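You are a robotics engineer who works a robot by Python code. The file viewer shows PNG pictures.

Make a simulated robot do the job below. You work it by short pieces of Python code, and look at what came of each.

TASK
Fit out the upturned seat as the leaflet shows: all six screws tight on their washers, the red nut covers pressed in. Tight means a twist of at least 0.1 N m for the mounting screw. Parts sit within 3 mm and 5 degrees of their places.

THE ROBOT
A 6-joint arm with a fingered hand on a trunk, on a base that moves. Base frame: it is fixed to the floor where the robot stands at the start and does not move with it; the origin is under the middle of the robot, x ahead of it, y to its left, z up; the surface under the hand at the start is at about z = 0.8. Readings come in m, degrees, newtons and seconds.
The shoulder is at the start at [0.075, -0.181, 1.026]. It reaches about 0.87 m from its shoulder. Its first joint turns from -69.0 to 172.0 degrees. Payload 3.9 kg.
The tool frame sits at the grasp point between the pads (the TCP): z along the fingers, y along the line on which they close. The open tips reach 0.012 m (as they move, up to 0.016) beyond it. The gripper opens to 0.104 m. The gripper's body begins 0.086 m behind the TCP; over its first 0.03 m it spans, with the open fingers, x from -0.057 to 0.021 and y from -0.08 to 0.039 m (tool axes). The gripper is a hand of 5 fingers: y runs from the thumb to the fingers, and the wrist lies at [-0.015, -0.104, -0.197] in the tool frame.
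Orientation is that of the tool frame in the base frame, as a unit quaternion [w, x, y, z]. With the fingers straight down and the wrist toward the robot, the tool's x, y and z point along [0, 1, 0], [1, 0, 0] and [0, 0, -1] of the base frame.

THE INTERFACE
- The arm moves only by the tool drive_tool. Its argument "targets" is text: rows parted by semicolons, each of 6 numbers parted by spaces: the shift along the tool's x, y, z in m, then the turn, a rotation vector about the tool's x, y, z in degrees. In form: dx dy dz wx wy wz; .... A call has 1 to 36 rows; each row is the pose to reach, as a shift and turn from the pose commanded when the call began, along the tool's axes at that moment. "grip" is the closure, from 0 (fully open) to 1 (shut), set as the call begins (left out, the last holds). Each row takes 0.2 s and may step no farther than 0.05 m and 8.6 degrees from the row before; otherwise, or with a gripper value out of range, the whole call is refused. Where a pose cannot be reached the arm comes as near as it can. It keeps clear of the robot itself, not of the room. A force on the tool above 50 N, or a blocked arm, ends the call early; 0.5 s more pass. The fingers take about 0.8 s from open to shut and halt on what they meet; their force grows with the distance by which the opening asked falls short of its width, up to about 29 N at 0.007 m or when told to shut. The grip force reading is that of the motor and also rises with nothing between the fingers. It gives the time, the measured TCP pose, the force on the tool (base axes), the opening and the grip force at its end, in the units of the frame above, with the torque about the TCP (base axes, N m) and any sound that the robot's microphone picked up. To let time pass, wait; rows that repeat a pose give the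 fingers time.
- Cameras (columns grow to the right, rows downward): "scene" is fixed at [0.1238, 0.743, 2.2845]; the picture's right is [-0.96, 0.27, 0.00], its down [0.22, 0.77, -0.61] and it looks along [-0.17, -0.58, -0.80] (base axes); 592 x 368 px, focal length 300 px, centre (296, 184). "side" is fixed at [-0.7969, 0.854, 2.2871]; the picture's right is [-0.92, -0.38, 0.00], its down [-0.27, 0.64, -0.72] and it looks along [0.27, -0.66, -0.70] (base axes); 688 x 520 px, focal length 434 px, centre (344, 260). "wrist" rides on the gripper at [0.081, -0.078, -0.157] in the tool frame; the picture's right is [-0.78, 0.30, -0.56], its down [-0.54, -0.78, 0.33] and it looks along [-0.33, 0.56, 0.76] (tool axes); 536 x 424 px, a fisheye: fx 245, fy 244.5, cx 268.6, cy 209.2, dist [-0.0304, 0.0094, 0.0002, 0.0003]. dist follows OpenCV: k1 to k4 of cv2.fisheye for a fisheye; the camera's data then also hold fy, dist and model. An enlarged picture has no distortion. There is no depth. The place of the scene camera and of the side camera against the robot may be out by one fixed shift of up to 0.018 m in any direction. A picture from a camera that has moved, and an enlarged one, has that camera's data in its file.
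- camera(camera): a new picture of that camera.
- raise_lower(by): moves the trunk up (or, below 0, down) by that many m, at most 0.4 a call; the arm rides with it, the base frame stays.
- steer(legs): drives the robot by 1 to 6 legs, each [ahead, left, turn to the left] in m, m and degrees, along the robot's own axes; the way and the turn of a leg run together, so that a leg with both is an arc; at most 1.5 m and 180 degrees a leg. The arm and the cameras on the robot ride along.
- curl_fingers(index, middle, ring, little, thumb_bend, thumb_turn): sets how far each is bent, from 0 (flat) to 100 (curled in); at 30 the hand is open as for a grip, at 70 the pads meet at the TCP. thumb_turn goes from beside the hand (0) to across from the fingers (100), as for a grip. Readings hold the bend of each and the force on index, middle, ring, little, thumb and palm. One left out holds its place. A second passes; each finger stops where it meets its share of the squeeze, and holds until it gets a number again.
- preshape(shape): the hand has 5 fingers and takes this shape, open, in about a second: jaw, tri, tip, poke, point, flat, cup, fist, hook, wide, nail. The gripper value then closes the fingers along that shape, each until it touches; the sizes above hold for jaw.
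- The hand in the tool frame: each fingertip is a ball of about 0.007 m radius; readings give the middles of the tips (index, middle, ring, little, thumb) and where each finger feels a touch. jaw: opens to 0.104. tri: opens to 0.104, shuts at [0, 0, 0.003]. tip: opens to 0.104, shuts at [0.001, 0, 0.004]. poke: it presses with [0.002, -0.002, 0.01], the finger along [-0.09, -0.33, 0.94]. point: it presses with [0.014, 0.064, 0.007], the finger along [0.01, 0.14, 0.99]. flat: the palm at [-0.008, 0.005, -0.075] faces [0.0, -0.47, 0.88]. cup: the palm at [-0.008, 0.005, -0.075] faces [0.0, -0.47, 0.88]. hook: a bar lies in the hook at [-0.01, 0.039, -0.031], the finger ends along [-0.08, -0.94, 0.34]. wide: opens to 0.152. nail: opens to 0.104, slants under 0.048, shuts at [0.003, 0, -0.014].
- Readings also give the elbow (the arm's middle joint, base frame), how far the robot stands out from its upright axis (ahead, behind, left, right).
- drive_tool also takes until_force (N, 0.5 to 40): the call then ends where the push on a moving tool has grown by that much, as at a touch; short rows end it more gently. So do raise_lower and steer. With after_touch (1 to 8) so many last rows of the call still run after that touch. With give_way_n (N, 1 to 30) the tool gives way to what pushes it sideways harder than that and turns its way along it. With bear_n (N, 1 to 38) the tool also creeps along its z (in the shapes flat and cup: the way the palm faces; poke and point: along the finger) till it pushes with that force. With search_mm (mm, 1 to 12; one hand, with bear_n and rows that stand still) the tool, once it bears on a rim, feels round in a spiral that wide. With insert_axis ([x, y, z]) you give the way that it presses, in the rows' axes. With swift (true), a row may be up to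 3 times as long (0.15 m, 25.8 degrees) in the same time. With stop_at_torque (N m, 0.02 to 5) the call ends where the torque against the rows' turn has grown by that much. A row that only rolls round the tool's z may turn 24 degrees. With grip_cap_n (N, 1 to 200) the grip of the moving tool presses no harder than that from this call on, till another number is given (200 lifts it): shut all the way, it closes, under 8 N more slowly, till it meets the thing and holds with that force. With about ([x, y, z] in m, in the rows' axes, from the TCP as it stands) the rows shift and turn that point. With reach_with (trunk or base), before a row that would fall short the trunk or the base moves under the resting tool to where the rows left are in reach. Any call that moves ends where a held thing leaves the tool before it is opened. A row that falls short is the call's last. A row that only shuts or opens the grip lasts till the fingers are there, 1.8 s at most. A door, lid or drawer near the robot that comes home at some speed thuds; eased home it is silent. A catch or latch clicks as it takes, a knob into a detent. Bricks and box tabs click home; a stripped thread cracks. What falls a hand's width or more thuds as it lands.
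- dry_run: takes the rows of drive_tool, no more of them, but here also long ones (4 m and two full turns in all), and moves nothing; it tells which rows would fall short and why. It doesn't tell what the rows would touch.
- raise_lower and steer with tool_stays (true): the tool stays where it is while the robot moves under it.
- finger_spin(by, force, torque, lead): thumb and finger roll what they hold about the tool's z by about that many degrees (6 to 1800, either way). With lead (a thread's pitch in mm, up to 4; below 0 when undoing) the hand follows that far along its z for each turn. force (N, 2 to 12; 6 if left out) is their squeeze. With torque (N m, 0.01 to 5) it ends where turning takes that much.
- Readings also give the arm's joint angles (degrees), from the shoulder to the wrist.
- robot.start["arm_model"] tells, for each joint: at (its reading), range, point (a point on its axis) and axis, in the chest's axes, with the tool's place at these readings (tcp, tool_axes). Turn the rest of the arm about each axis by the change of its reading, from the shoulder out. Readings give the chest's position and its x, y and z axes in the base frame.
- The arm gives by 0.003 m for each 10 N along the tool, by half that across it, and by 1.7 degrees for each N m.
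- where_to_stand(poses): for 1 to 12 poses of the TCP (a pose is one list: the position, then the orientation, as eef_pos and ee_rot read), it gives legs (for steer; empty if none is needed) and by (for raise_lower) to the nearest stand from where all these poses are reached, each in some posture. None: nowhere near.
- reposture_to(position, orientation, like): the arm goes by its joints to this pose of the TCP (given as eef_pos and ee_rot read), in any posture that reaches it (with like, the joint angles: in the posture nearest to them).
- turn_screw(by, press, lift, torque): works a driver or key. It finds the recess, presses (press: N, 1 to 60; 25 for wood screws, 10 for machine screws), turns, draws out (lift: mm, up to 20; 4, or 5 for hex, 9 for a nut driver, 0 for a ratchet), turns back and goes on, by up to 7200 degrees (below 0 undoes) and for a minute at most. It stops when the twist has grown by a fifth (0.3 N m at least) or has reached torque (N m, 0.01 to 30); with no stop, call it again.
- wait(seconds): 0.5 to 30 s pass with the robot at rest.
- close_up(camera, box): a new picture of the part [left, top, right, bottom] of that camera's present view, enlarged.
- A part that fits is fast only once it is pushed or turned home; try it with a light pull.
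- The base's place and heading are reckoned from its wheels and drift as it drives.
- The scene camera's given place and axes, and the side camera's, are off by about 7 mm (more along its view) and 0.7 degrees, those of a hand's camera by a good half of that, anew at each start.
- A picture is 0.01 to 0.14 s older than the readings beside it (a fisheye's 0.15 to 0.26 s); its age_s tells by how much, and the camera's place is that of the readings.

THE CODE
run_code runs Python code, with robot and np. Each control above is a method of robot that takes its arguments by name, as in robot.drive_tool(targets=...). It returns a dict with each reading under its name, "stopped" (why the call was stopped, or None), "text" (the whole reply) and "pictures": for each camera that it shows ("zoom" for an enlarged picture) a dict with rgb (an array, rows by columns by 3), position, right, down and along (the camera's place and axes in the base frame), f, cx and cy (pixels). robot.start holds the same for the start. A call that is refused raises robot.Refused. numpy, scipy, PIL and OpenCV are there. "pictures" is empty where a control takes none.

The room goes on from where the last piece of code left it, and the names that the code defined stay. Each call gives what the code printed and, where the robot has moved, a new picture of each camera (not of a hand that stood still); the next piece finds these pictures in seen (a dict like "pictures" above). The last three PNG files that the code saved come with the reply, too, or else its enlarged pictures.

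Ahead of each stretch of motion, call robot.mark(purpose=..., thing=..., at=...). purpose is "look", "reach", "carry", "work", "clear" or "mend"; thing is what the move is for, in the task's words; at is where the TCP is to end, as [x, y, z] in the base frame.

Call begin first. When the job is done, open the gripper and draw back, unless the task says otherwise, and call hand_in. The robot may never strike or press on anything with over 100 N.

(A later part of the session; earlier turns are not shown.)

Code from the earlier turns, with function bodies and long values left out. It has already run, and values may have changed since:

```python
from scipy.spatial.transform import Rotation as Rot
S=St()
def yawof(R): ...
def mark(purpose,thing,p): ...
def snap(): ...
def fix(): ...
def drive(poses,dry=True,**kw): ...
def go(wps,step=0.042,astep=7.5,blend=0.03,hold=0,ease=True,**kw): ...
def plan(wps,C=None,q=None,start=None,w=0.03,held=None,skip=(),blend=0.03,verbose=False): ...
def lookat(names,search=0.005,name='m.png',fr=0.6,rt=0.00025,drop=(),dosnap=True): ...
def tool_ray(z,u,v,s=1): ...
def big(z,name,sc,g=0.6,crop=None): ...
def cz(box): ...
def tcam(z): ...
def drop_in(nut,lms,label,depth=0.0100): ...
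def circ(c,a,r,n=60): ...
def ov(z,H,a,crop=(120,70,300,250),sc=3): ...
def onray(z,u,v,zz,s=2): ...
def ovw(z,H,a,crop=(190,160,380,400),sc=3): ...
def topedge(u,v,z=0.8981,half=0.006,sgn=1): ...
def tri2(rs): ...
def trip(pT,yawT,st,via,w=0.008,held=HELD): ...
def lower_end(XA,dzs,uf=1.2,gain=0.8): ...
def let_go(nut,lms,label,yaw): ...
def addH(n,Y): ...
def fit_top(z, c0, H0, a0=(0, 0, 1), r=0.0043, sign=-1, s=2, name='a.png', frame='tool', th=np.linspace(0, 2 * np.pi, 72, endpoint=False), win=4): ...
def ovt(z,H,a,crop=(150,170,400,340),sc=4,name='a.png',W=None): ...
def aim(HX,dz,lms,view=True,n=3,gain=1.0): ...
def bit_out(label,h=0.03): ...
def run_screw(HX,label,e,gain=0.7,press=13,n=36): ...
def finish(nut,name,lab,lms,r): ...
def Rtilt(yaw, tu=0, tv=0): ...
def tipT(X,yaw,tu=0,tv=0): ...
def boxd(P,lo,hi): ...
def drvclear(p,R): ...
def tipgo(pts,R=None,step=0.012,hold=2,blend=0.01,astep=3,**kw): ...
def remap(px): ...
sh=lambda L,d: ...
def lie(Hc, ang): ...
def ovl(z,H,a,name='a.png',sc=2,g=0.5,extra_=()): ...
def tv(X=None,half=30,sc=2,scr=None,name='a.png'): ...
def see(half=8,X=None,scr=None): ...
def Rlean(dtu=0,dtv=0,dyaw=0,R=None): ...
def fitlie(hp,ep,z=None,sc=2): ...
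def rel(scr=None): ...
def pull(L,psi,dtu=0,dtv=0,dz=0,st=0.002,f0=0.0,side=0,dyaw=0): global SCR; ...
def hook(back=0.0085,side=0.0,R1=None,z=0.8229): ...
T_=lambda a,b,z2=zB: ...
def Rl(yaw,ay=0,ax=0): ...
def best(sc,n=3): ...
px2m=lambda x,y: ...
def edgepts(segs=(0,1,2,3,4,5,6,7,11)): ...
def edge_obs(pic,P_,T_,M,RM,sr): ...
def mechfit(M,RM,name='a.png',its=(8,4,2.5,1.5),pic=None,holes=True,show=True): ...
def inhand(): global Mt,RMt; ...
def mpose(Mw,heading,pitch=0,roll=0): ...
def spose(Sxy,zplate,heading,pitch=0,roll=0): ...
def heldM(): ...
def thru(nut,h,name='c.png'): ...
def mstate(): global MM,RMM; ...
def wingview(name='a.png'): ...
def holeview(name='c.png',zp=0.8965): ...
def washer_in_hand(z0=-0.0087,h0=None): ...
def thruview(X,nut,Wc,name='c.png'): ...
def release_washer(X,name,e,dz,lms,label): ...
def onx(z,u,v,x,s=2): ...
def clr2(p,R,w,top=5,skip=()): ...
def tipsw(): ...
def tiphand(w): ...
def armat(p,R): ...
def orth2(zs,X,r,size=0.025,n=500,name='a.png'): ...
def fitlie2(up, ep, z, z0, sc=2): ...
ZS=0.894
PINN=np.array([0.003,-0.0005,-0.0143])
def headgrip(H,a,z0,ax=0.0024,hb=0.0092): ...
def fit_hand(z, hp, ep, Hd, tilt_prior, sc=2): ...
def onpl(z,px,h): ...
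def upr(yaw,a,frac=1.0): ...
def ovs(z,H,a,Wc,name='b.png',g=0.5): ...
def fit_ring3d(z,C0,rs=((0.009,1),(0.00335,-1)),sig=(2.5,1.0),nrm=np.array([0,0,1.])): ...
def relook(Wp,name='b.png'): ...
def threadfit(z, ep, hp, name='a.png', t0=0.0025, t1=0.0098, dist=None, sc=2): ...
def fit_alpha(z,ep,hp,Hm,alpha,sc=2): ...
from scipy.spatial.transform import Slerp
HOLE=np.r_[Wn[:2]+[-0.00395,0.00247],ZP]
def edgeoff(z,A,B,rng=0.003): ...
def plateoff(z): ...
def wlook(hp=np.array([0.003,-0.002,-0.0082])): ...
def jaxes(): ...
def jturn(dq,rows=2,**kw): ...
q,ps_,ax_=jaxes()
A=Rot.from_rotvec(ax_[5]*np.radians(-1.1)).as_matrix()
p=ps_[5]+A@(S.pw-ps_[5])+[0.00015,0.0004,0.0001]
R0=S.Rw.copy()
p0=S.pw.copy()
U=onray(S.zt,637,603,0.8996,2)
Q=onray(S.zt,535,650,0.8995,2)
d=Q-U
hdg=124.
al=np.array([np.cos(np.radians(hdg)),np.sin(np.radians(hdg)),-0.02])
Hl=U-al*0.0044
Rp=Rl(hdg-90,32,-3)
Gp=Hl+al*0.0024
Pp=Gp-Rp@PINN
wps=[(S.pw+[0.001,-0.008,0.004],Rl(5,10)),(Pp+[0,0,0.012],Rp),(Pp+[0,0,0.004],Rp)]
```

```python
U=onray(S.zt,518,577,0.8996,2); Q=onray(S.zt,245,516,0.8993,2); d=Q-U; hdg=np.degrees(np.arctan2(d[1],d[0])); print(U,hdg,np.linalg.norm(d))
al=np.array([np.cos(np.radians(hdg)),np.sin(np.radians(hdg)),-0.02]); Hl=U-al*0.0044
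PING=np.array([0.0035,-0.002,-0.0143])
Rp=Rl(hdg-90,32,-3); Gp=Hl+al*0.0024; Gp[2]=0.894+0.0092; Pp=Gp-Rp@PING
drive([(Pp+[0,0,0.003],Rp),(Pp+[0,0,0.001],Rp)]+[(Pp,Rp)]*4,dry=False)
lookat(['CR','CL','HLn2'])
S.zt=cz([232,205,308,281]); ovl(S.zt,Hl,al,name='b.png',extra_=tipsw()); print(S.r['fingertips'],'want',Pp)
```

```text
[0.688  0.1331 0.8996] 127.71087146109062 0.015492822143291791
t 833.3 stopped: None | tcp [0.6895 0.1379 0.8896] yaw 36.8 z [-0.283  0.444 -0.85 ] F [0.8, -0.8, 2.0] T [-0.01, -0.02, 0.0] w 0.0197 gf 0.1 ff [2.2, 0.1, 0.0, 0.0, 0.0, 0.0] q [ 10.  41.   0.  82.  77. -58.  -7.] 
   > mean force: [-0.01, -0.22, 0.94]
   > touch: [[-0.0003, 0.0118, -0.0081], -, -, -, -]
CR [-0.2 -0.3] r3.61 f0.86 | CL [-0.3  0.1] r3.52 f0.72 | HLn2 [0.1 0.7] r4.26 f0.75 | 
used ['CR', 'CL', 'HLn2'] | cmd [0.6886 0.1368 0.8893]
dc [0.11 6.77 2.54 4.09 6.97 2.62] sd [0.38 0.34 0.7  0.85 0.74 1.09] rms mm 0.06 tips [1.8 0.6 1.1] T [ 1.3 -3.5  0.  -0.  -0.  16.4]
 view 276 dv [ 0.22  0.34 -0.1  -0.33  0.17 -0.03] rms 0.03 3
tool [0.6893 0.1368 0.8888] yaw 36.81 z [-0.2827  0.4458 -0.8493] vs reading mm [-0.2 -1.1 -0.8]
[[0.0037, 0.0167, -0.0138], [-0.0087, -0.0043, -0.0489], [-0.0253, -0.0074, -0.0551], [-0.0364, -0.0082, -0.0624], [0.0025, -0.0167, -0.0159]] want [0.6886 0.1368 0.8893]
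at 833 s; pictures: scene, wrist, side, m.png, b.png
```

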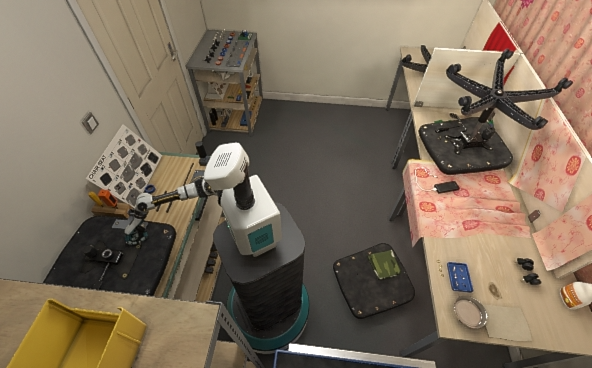

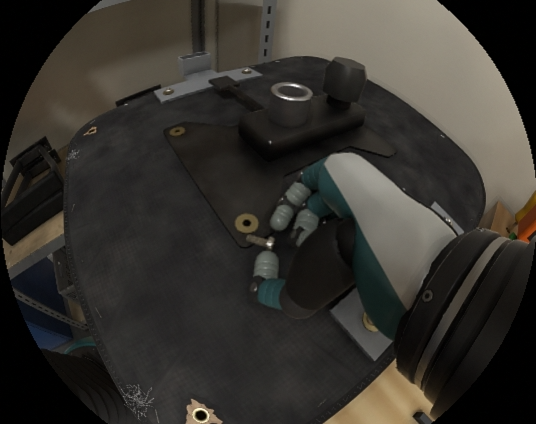

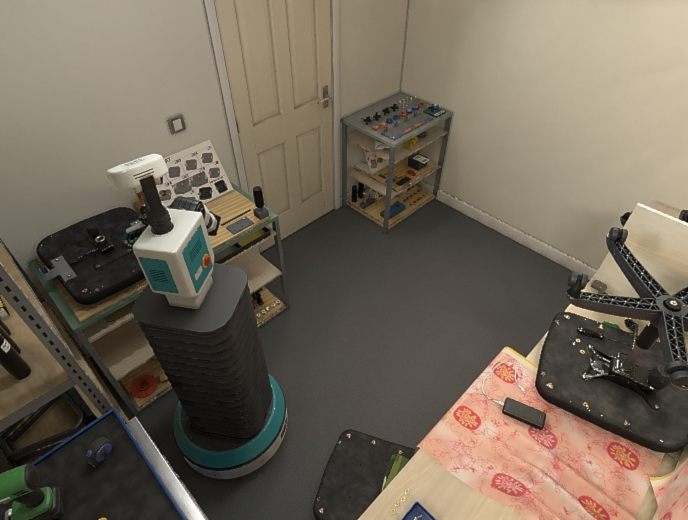

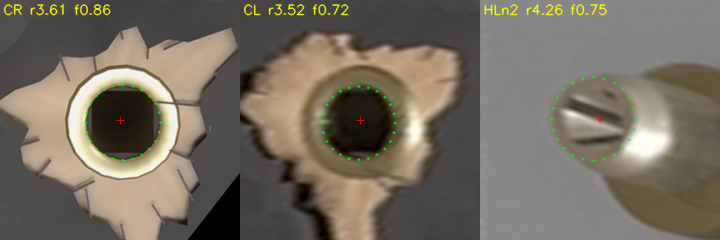

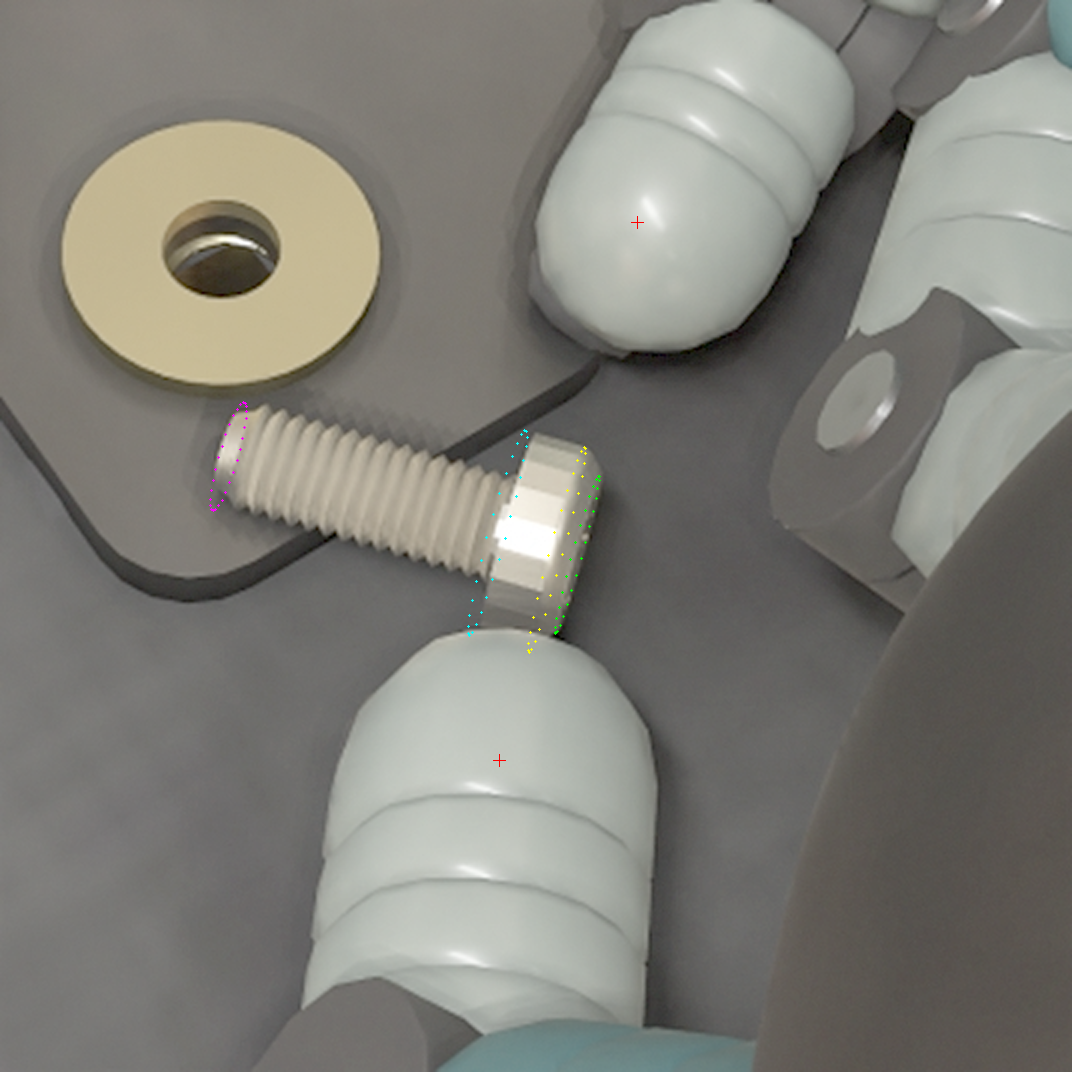

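```python
R0=S.Rw.copy(); p=S.pw+[0,0,0.0003]+np.r_[al[:2],0]*0.0005
r=drive([(p,R0)]*3,dry=False,grip=1.0,grip_cap_n=4); print(r['fingertips'])
snap(); fix()
S.zt=cz([232,205,308,281]); ovl(S.zt,Hl,al,name='b.png',extra_=tipsw())
```

```text
t 834.8 stopped: None | tcp [0.6878 0.138  0.8908] yaw 37.0 z [-0.286  0.443 -0.85 ] F [0.1, -0.5, 1.0] T [-0.01, 0.01, 0.03] w 0.0057 gf 3.3 ff [3.5, 0.0, 0.1, 0.1, 2.8, 0.0] q [  9.  41.   0.  82.  77. -57.  -7.] 
   > mean force: [0.28, -0.09, 1.38]
   > touch: [[0.0022, 0.003, -0.0099], -, -, -, [0.0015, -0.0071, -0.012]]
[[0.0036, 0.0076, -0.0137], [-0.0088, -0.0033, -0.0535], [-0.0252, -0.007, -0.0605], [-0.0366, -0.0075, -0.0665], [0.0034, -0.0119, -0.0161]]
tool [0.6883 0.1367 0.8887] yaw 36.85 z [-0.2836  0.4453 -0.8493] vs reading mm [ 0.4 -1.3 -2.2]
at 835 s; pictures: scene, wrist, side, b.png
```

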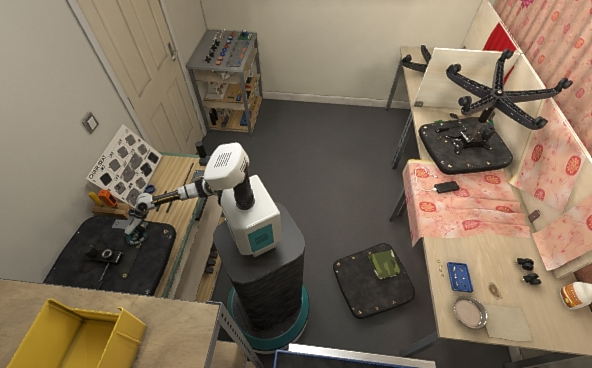

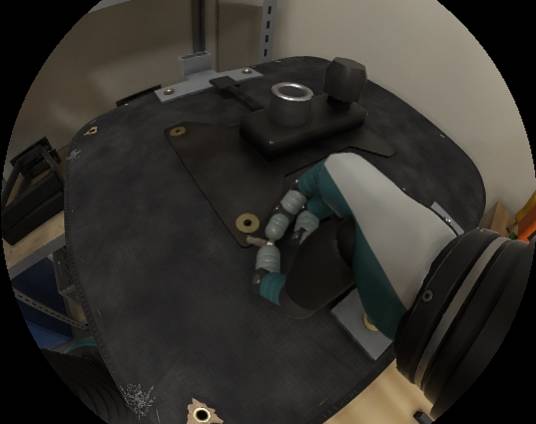

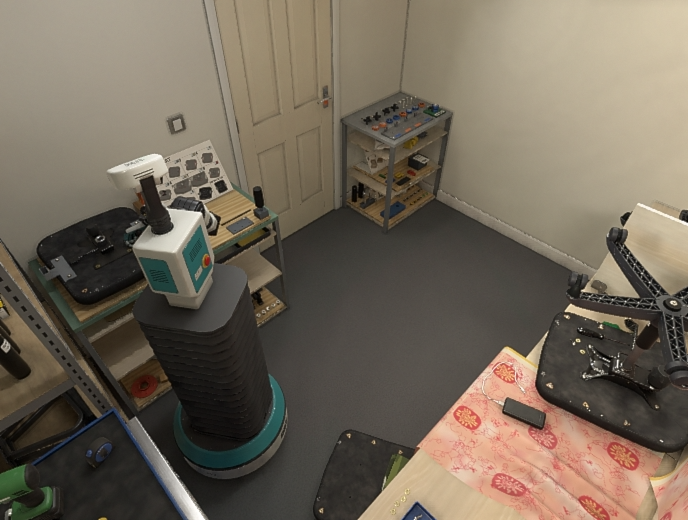

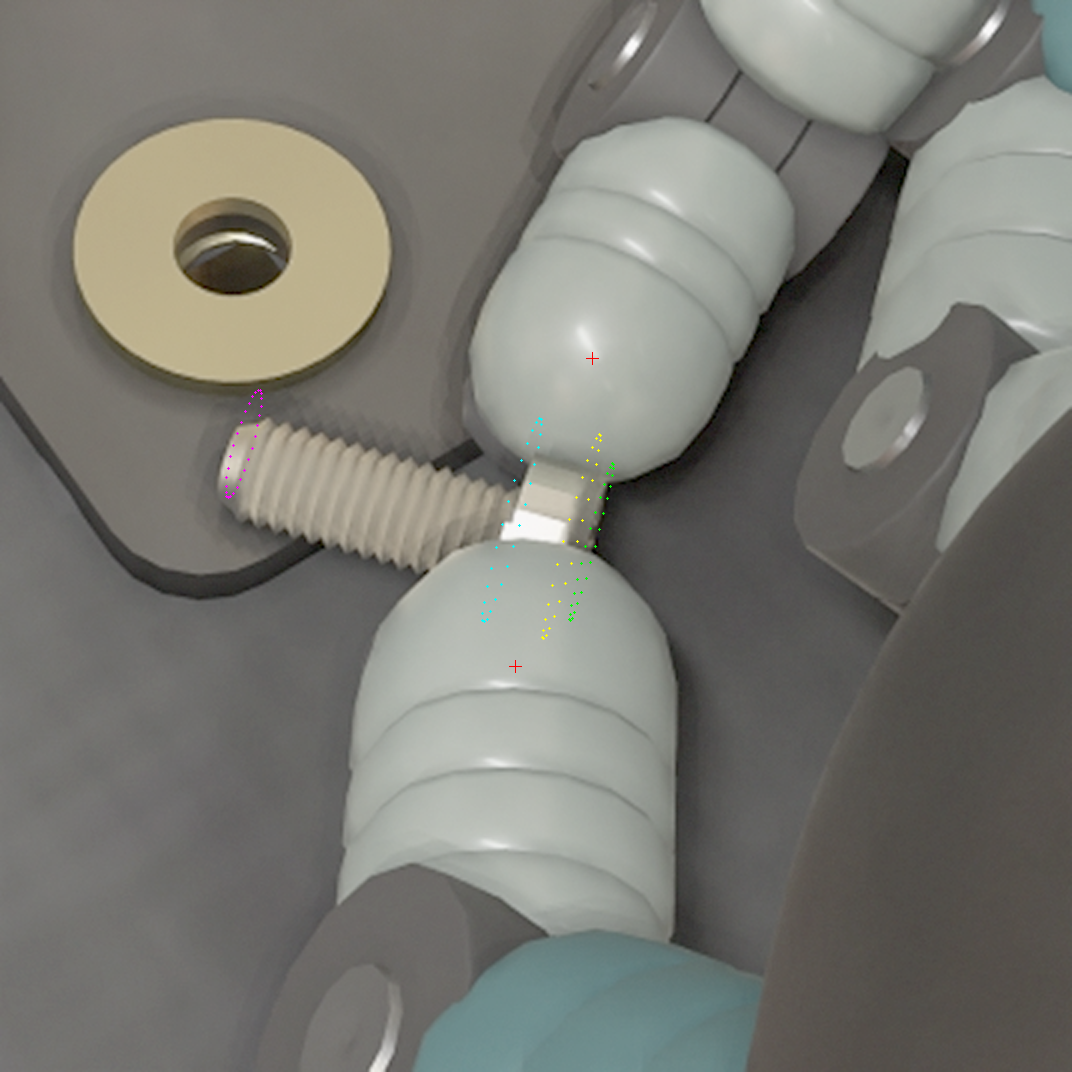

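```python
R0=S.Rw.copy(); G0=S.pw+R0@PING; R1=Rl(hdg-90,33,0); G1=G0+[-0.010,-0.0125,0]; G1[2]=0.894+0.0083
mark('mend','screw for the mechanism',G1-R1@PING)
sl=Slerp([0,1],Rot.from_matrix([R0,R1])); ps=[]
for t,dz in((0.05,0.001),(0.3,0.0018),(0.65,0.002),(0.95,0.0015),(1,0.0005),(1,0.0005)):
    R=sl(t).as_matrix(); ps.append((G0+(G1-G0)*t+[0,0,dz]-R@PING,R))
drive(ps,dry=False)
r=drive([(G1-R1@PING,R1)]*4,dry=False,grip=0.865); print(r['fingertips'])
lookat(['CR','CL','HLn2'])
S.zt=cz([232,205,308,281]); big(S.zt,'b.png',2,0.5)
```

```text
t 836.2 stopped: None | tcp [0.6775 0.1252 0.8906] yaw 37.4 z [-0.331  0.436 -0.837] F [0.0, 0.6, -0.9] T [-0.02, 0.03, 0.02] w 0.0056 gf 3.7 ff [2.4, 0.0, 0.1, 0.1, 2.2, 0.0] q [  8.  43.   0.  82.  80. -59.  -6.] 
   > touch: [[0.0003, 0.0027, -0.0102], -, -, -, [0.0022, -0.0072, -0.011]]
t 837.6 stopped: None | tcp [0.6776 0.1254 0.8906] yaw 37.4 z [-0.331  0.436 -0.837] F [0.7, -0.1, -0.1] T [0.0, -0.02, -0.03] w 0.0145 gf 0.1 ff [0.0, 0.0, 0.0, 0.0, 0.0, 0.0] q [  8.  43.   0.  82.  80. -59.  -6.] 
   > mean force: [-0.06, -0.01, 0.16]
[[0.0032, 0.0146, -0.0138], [-0.0077, -0.0044, -0.0485], [-0.0249, -0.0076, -0.0563], [-0.0358, -0.0072, -0.0627], [0.0024, -0.0152, -0.0152]]
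CR [-0.1 -0.1] r3.65 f0.89 | CL [-0.4 -0.9] r3.54 f0.78 | HLn2 [-0.7 -1.3] r4.24 f0.68 | 
used ['CR', 'CL', 'HLn2'] | cmd [0.6775 0.124  0.8884]
dc [0.11 6.77 2.53 4.1  6.97 2.61] sd [0.37 0.34 0.69 0.85 0.73 1.08] rms mm 0.06 tips [1.8 0.6 1.1] T [ 1.3 -3.5  0.  -0.  -0.  16.3]
 view 278 dv [ 0.07  0.01  0.25  0.41 -0.76 -0.64] rms 0.01 3
tool [0.6784 0.1249 0.89  ] yaw 37.46 z [-0.3311  0.4367 -0.8365] vs reading mm [ 0.7 -0.5 -0.6]
at 838 s; pictures: scene, wrist, side, m.png, b.png
```

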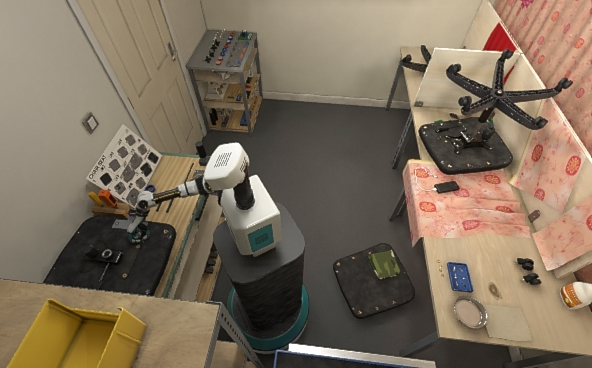

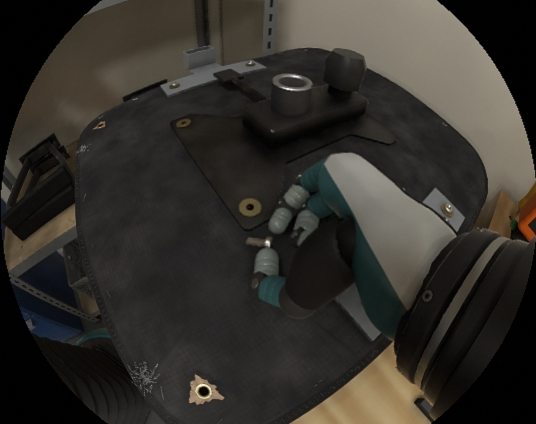

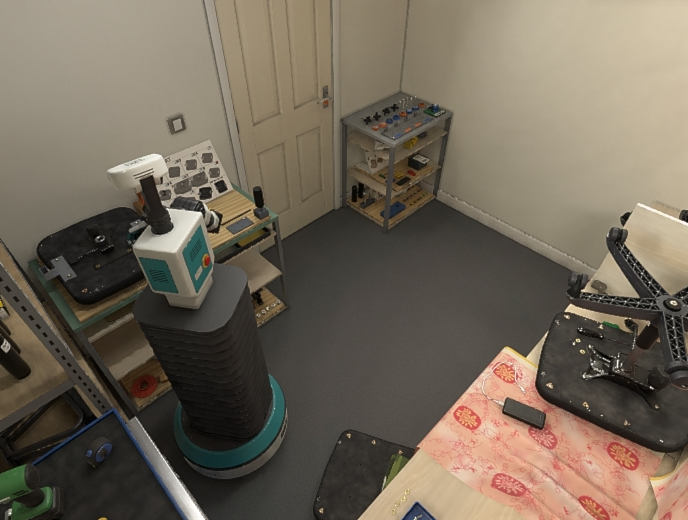

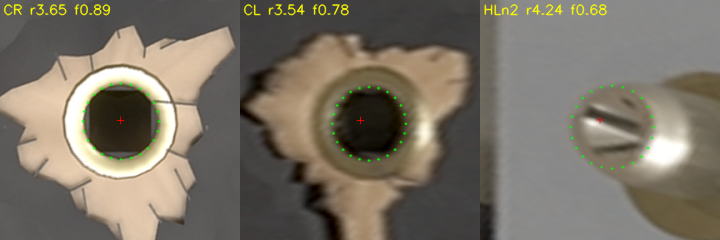

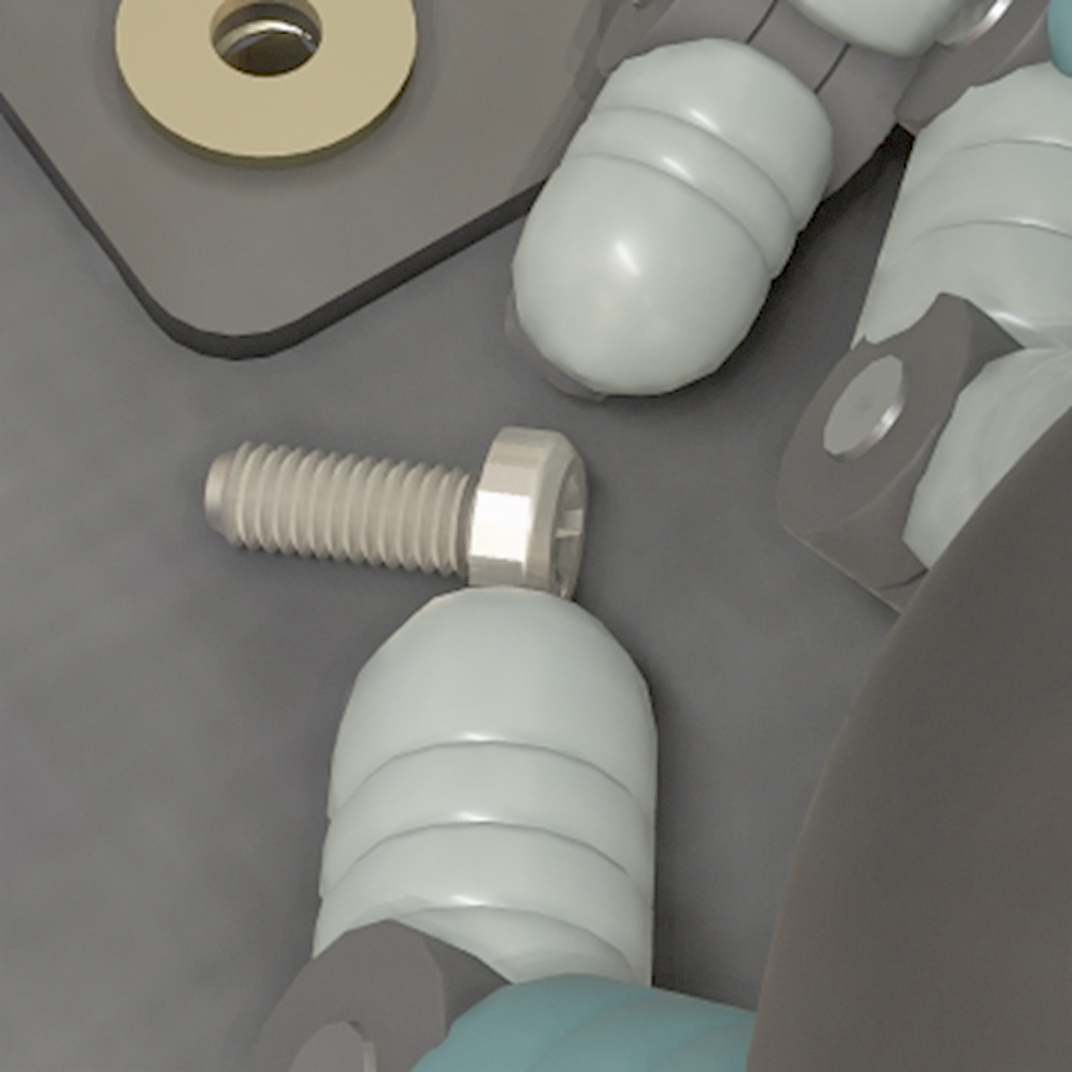

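```python
Hl,al=fitlie2((490,525),(220,492),S.zt,ZS); hdg=np.degrees(np.arctan2(al[1],al[0]))
PING=np.array([0.0032,-0.0015,-0.0143])
Gp=headgrip(Hl,al,ZS,hb=0.0083); Rp=Rl(hdg-90,33); Pp=Gp-Rp@PING; print('want',Pp,'from',S.pw,clr2(Pp,Rp,0.008,top=2))
mark('reach','screw for the mechanism, by its head',Pp)
drive([(Pp+[0,0,0.0008],Rp)]+[(Pp,Rp)]*5,dry=False)
lookat(['CR','CL','HLn2'])
S.zt=cz([232,205,308,281]); ovl(S.zt,Hl,al,name='b.png',extra_=tipsw()); print(S.r['fingertips'],'want',Pp)
```

```text
head [0.6809 0.1191 0.9003] heading 132.7 shank 15.3
want [0.6767 0.126  0.8886] from [0.6784 0.1249 0.89  ] seat 2.7(rDIP), tubeR 50.7(heel2)
t 838.9 stopped: None | tcp [0.6763 0.1249 0.8884] yaw 42.8 z [-0.367  0.4   -0.84 ] F [-0.1, -0.4, 0.7] T [-0.03, 0.02, -0.01] w 0.0146 gf 0.0 ff [0.1, 0.1, 0.2, 0.0, 0.0, 0.0] q [ 12.  42.   0.  78.  81. -65. -13.] 
   > mean force: [0.19, 0.11, 0.33]
CR [-0.3  1.5] r3.61 f0.83 | CL [0.3 1.9] r3.57 f0.76 | HLn2 [0.3 1.3] r4.27 f0.65 | 
used ['CR', 'CL', 'HLn2'] | cmd [0.6767 0.126  0.8886]
dc [0.14 6.76 2.46 4.13 6.94 2.56] sd [0.37 0.34 0.68 0.84 0.73 1.08] rms mm 0.06 tips [1.8 0.7 1. ] T [ 1.3 -3.7  0.  -0.  -0.  16.5]
 view 279 dv [ 0.09 -1.21  0.11 -0.64 -0.82  1.47] rms 0.01 3
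tool [0.6768 0.1253 0.8882] yaw 42.82 z [-0.3696  0.4    -0.8387] vs reading mm [ 0.5  0.5 -0.2]
[[0.0032, 0.0146, -0.0138], [-0.0081, -0.0033, -0.0469], [-0.0251, -0.0069, -0.0552], [-0.0358, -0.0072, -0.0627], [0.0024, -0.0152, -0.0152]] want [0.6767 0.126  0.8886]
at 839 s; pictures: scene, wrist, side, m.png, b.png
```

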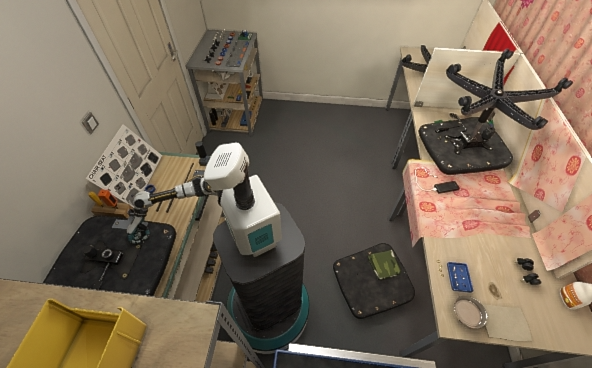

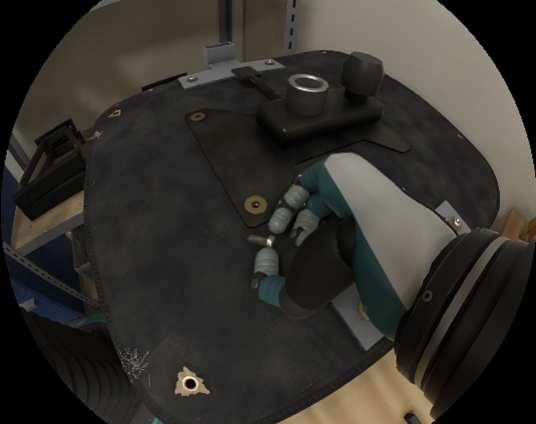

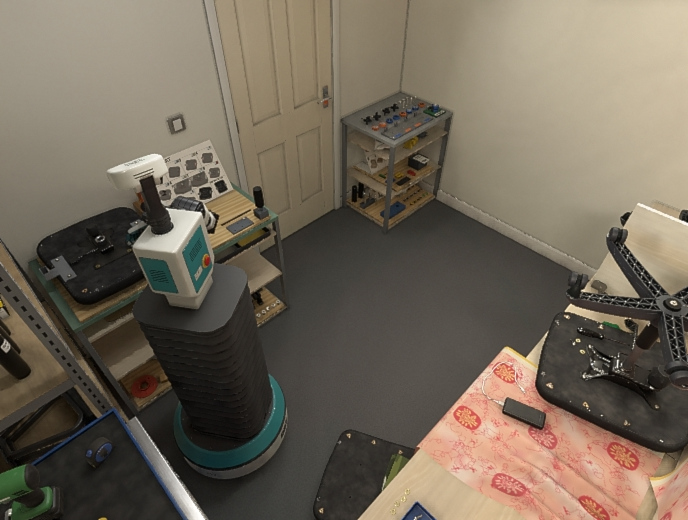

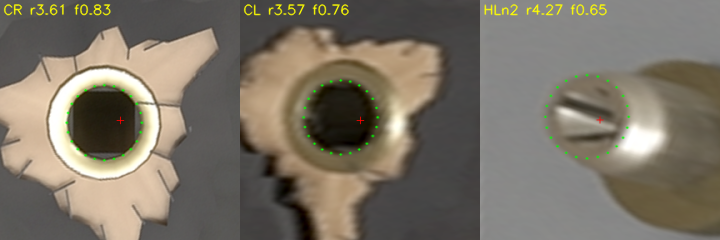

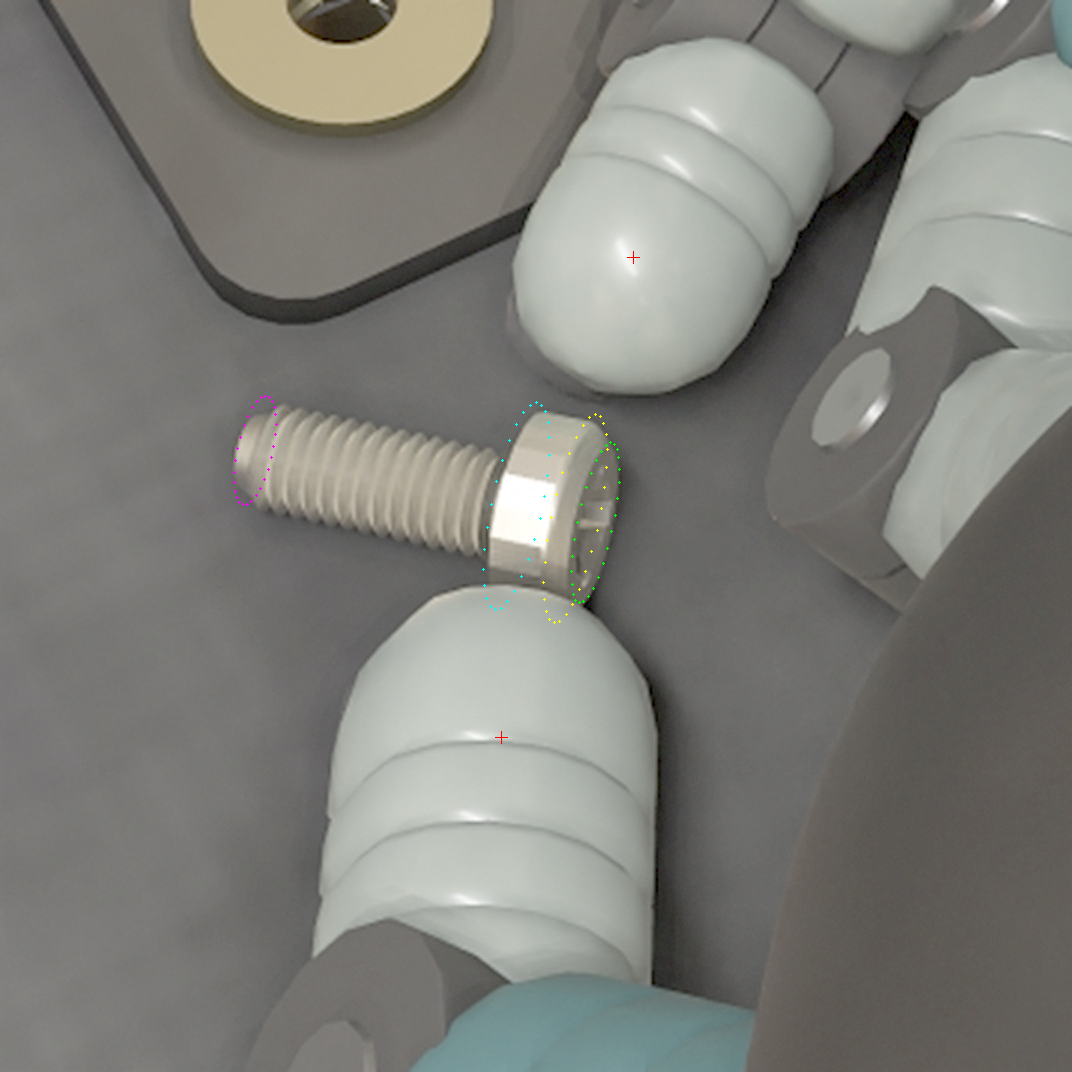

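```python
R0=S.Rw.copy(); p=S.pw+np.r_[al[:2],0]*0.0004
r=drive([(p,R0)]*3,dry=False,grip=1.0,grip_cap_n=4); print(r['fingertips'])
lookat(['CR','CL','HLn2'])
zA=cz([240,218,292,270]); big(zA,'a.png',2,0.6); nup=S.Rw.T@np.array([0,0,1.]); hseat=ZS-S.pw[2]; print(nup,hseat)
G0=S.pw+S.Rw@PING; yw=yawof(S.Rw); R0=S.Rw.copy(); mark('carry','screw into the mechanism\'s right hole',np.array([0.695,0.156,0.908]))
ps=[]
for dz,ay in((0.002,33),(0.005,33),(0.010,32),(0.016,29),(0.021,23),(0.024,16),(0.026,9),(0.027,4),(0.027,2),(0.027,2),(0.027,2),(0.027,2)):
    R=Rl(yw+(33-ay)*0.3,ay); ps.append((G0+[0,0,dz]+np.array([0.0,0.008,0])*(33-ay)/31-R@PING,R))
r=drive(ps); print(r['fingertips'])
snap(); fix()
zB=cz([240,218,292,270]); big(zB,'b.png',2,0.6)
```

```text
t 840.3 stopped: None | tcp [0.6765 0.1246 0.8887] yaw 42.7 z [-0.37   0.401 -0.838] F [0.7, -0.5, 0.8] T [-0.02, -0.02, 0.01] w 0.0068 gf 3.1 ff [2.3, 0.0, 0.1, 0.0, 1.9, 0.1] q [ 12.  42.   0.  78.  81. -65. -13.] 
   > mean force: [0.32, -0.64, 0.92]
   > touch: [[0.0027, 0.0036, -0.0105], -, -, -, [0.0028, -0.0063, -0.0114]]
[[0.0038, 0.009, -0.0144], [-0.0074, -0.0041, -0.053], [-0.0255, -0.0061, -0.0616], [-0.0366, -0.0069, -0.0673], [0.0018, -0.0117, -0.0162]]
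CR [-0.3  1.2] r3.64 f0.83 | CL [0. 2.] r3.55 f0.81 | HLn2 [0.3 1.5] r4.26 f0.78 | 
used ['CR', 'CL', 'HLn2'] | cmd [0.6765 0.1256 0.8882]
dc [0.17 6.75 2.4  4.14 6.92 2.53] sd [0.36 0.34 0.67 0.84 0.73 1.08] rms mm 0.06 tips [1.8 0.7 1. ] T [ 1.3 -3.8  0.  -0.  -0.  16.5]
 view 280 dv [ 0.06 -0.95  0.04 -0.9  -1.06  1.07] rms 0.01 3
tool [0.677  0.1253 0.8884] yaw 42.77 z [-0.3697  0.4003 -0.8385] vs reading mm [ 0.6  0.7 -0.3]
[ 0.5449  0.0006 -0.8385] 0.00557487943603463
t 842.8 stopped: None | tcp [0.6801 0.1299 0.9157] yaw 52.1 z [-0.028  0.02  -0.999] F [-0.6, -0.1, -0.8] T [0.0, -0.01, 0.03] w 0.0066 gf 2.9 ff [1.4, 0.1, 0.0, 0.0, 1.4, 0.0] q [  8.  37.   0.  99.  47. -68. -12.] 
   > mean force: [-0.06, -0.04, -0.11]
   > touch: [[0.0026, 0.0042, -0.0085], -, -, -, [0.0019, -0.0058, -0.0105]]
[[0.0038, 0.009, -0.0144], [-0.0074, -0.0041, -0.053], [-0.0255, -0.0061, -0.0616], [-0.0366, -0.0069, -0.0673], [0.0018, -0.0117, -0.0162]]
tool [0.6817 0.1284 0.9142] yaw 52.09 z [-0.0261  0.0186 -0.9995] vs reading mm [ 1.6 -1.5 -1.5]
at 843 s; pictures: scene, wrist, side, m.png, a.png, b.png
```

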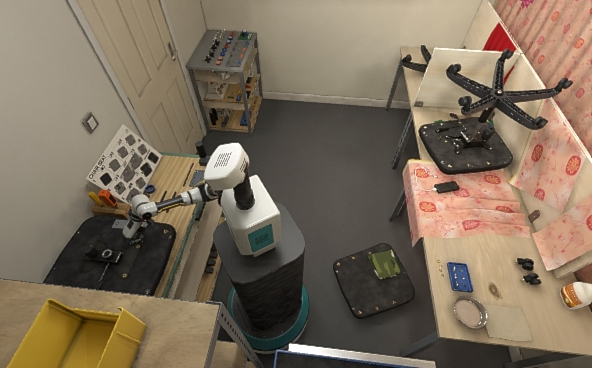

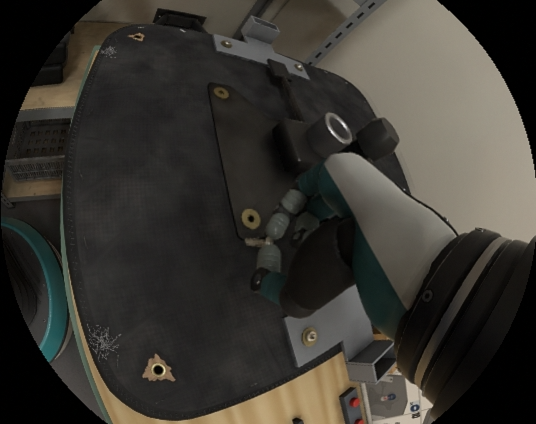

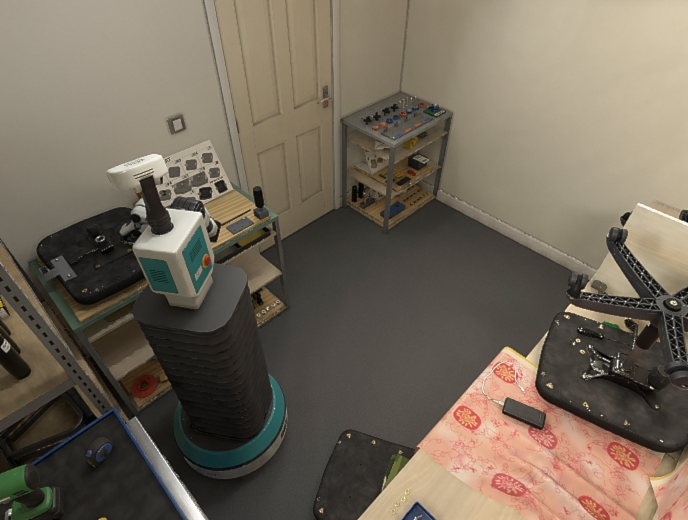

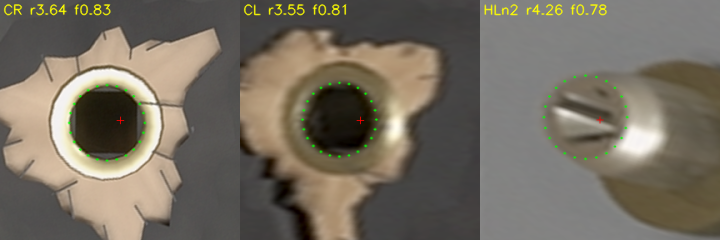

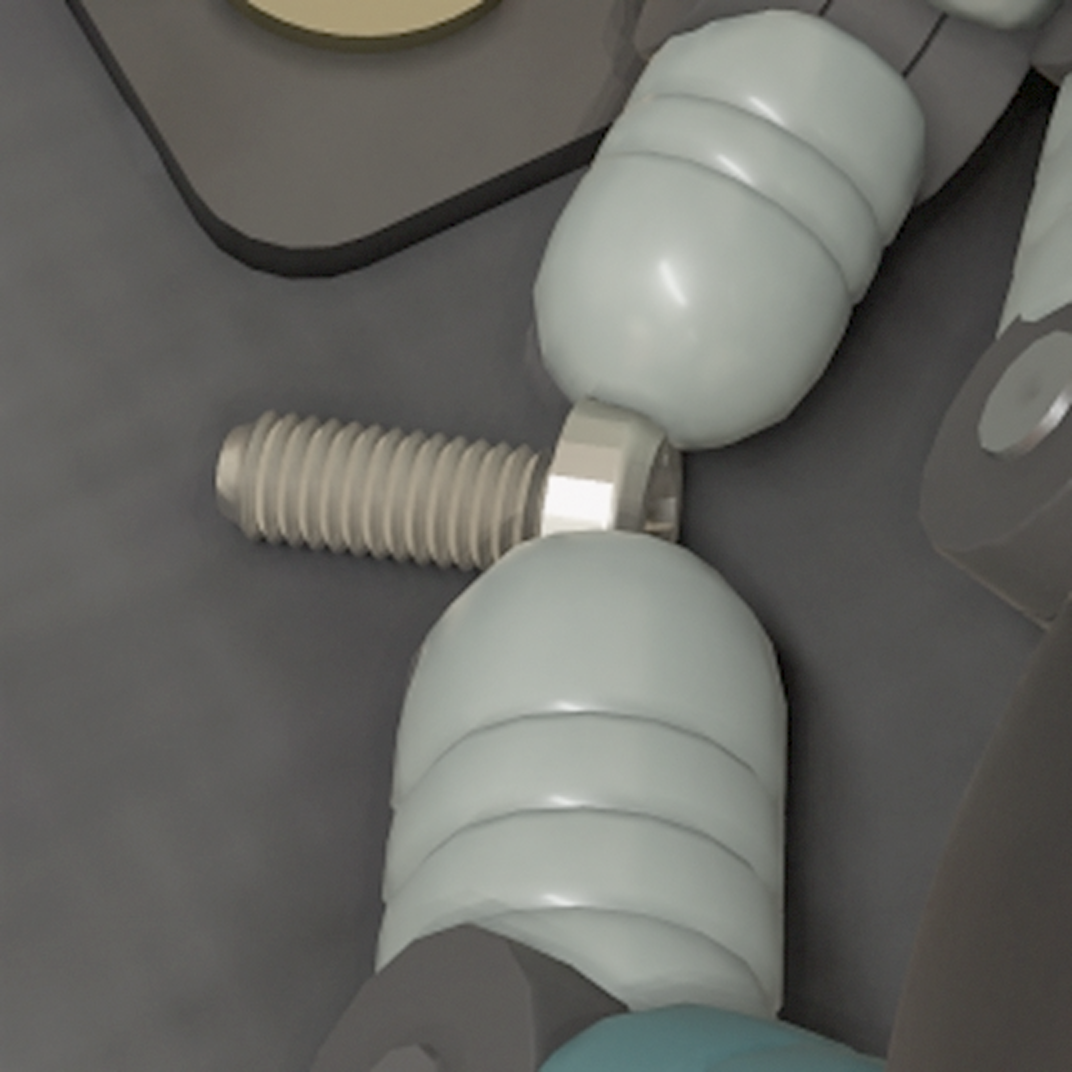

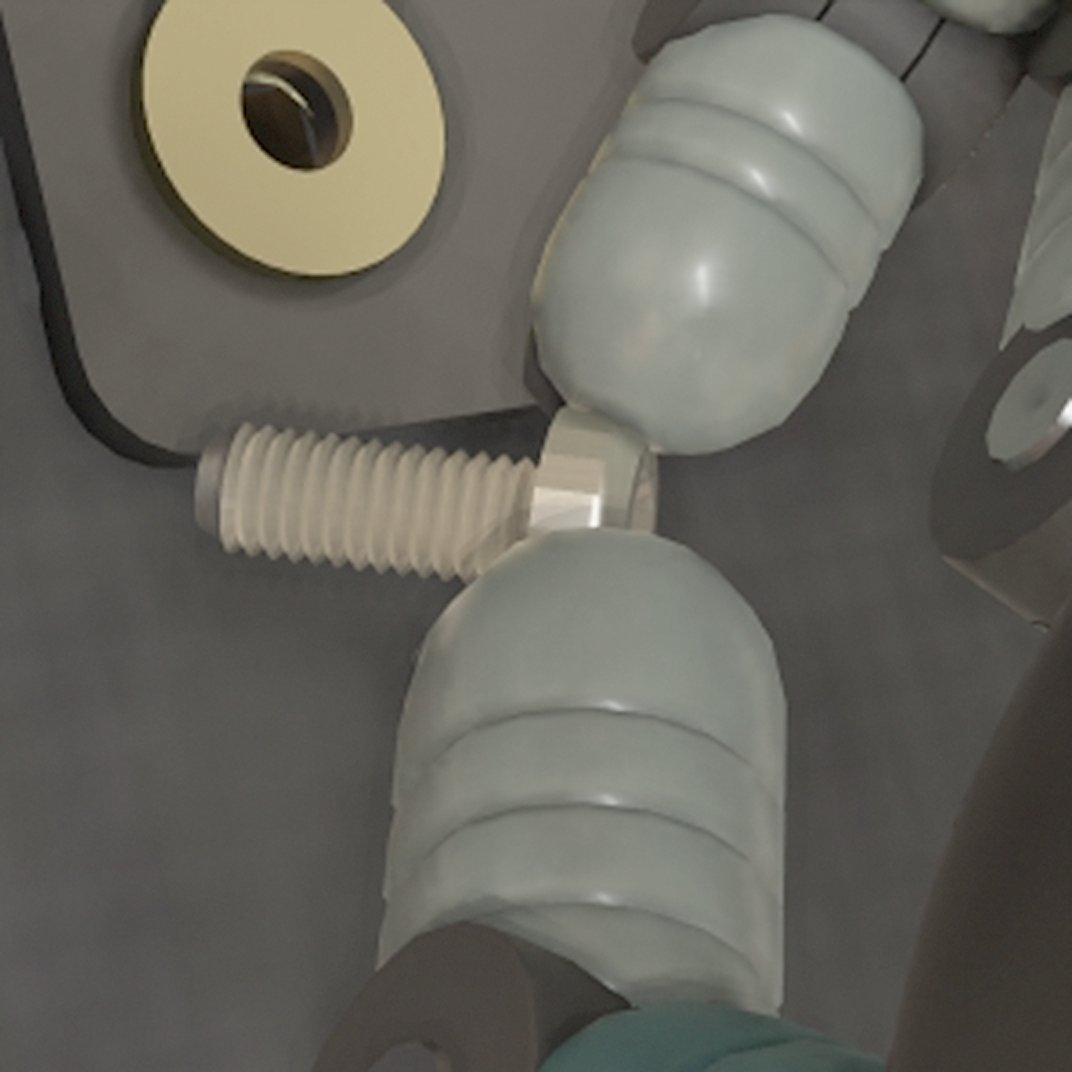

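```python
def tool_z(z):
    # freeze a zoom's camera in the tool frame (it does not change), using the present view's
    return z
def onpl2(z,px,h,n): o,d=tool_ray(z,*px,2); return o+d*(h-n@o)/(n@d)
zA2=dict(zB); zA2['rgb']=zA['rgb']
H0=onpl2(zA2,(652,528),hseat+0.0062,nup); E0=onpl2(zA2,(234,473),hseat+0.0028,nup); a0=(E0-H0)/np.linalg.norm(E0-H0); o=tcam(zB)[0]; Pm=0.68*E0+0.32*H0; D0=np.linalg.norm(Pm-o); al0=np.degrees(np.arcsin(a0@(Pm-o)/D0)); print(H0*1000,E0*1000,np.linalg.norm(E0-H0),a0,'D',D0,'alpha',al0)
import io,contextlib
def pitch(z,ep,hp,name):
    with contextlib.redirect_stdout(io.StringIO()): s,x,p=threadfit(z,ep,hp,name=name,dist=0.185)
    m=abs(s)<0.0019; c=np.polyfit(s[m]*1000,x[m]*1000,2); print('pitch %.4f curv %.4f'%(p*1000,c[0])); return p
pitch(zA2,(234,473),(652,528),'a.png'); pitch(zB,(212,485),(632,536),'b.png')
```

```text
[  0.989   -2.0101 -13.4019] [15.04   -3.5998 -0.2162] 0.01933443568317726 [ 0.7267 -0.0822  0.682 ] D 0.18063871778876947 alpha 15.070255676551652
pitch 0.9830 curv 0.0548
pitch 1.0070 curv 0.0005
at 843 s; pictures: a.png, b.png
```

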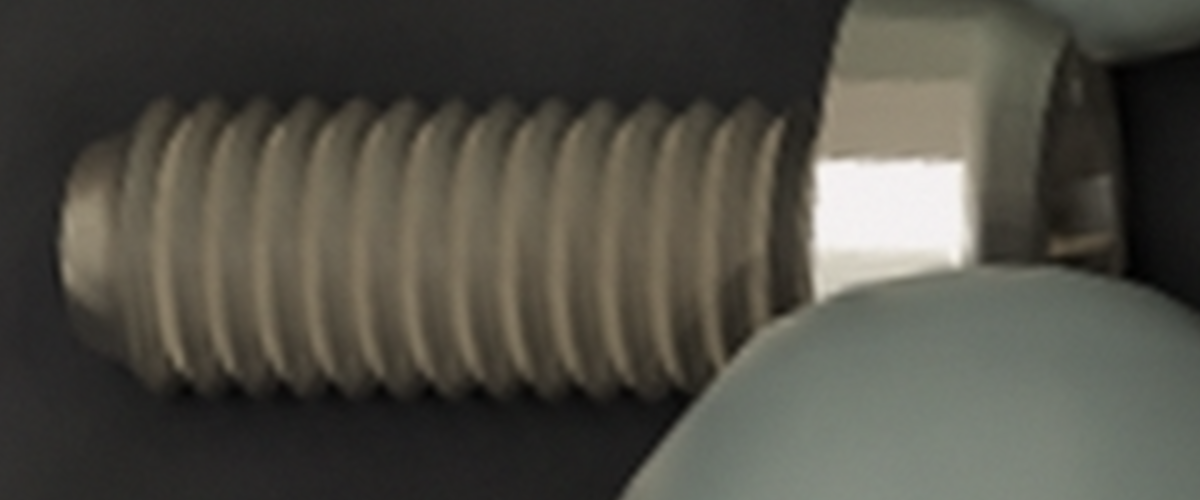

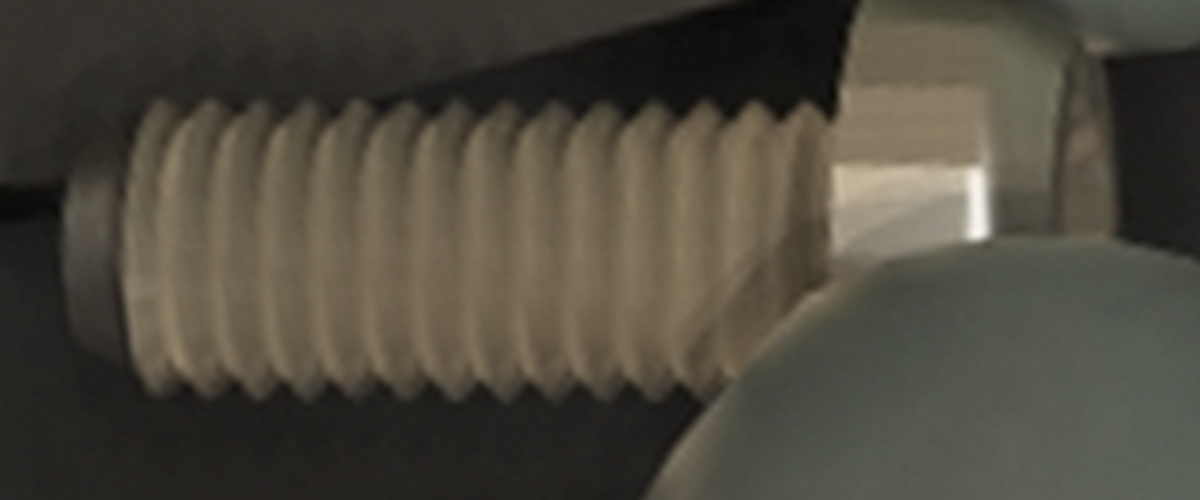

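```python
def fit_D(z,ep,hp,D,alpha,sc=2):
    o,d2=tool_ray(z,*ep,sc); _,d1=tool_ray(z,*hp,sc); d1/=np.linalg.norm(d1); d2/=np.linalg.norm(d2); dm=(0.68*d2+0.32*d1); dm/=np.linalg.norm(dm)
    ex=d2/(d2@dm)-d1/(d1@dm); ex/=np.linalg.norm(ex); a=ex*np.cos(np.radians(alpha))+dm*np.sin(np.radians(alpha)); P=o+dm*D
    H=P+a*np.linalg.lstsq(np.c_[a,-d1],o-P,rcond=None)[0][0]; E=P+a*np.linalg.lstsq(np.c_[a,-d2],o-P,rcond=None)[0][0]
    print('H',(H*1000).round(2),'E',(E*1000).round(2),'len %.2f'%(np.linalg.norm(E-H)*1000),'axis',a.round(3),'world',(S.Rw@a).round(3)); return H,a,E
Ht,at,Et=fit_D(zB,(211,485),(633,536),D0+0.0002,11.4)
XW=np.array([0.6863,0.1575,0.8979])
RT=upr(58,at,0.96); pT=XW+[0,0,0.004]-RT@Et; print(clr2(pT-[0,0,0.008],RT,0.005,top=2))
go([(S.pw+[0.005,0.01,0.006],upr(56,at,0.4)),(pT+[0,0,0.009],upr(58,at,0.94)),(pT,RT)],step=0.016,astep=6.5,blend=0.005,hold=4)
print(S.r['fingertips'])
Wc,E=relook(XW)
```

```text
H [  1.02  -2.07 -12.02] E [15.66 -4.46  0.27] len 19.26 axis [ 0.76  -0.124  0.638] world [-0.692  0.381 -0.613]
seat 11.3(tIP), mbox 42.4(mPIP)
t 845.7 stopped: None | tcp [0.6953 0.1551 0.914 ] yaw 61.2 z [ 0.688 -0.285 -0.667] F [-0.3, 0.4, -0.7] T [0.0, -0.01, 0.04] w 0.0058 gf 3.2 ff [1.8, 0.0, 0.0, 0.0, 1.8, 0.1] q [ -1.  12.   0. 100. -14. -39. -28.] 
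   > mean force: [0.01, 0.06, -0.36]
   > touch: [[0.0019, 0.0037, -0.0074], -, -, -, [0.0028, -0.0055, -0.0105]]
[[0.0038, 0.009, -0.0144], [-0.0074, -0.0041, -0.053], [-0.0255, -0.0061, -0.0616], [-0.0366, -0.0069, -0.0673], [0.0035, -0.0126, -0.0155]]
tool [0.6961 0.1545 0.9127] yaw 61.03 z [ 0.6864 -0.286  -0.6687] vs reading mm [ 0.7 -0.7 -1.4]
washer [0.6866 0.1569 0.8968] -14.4 end-washer [-1.   -0.05  3.69]
at 846 s; pictures: scene, wrist, side, b.png
```

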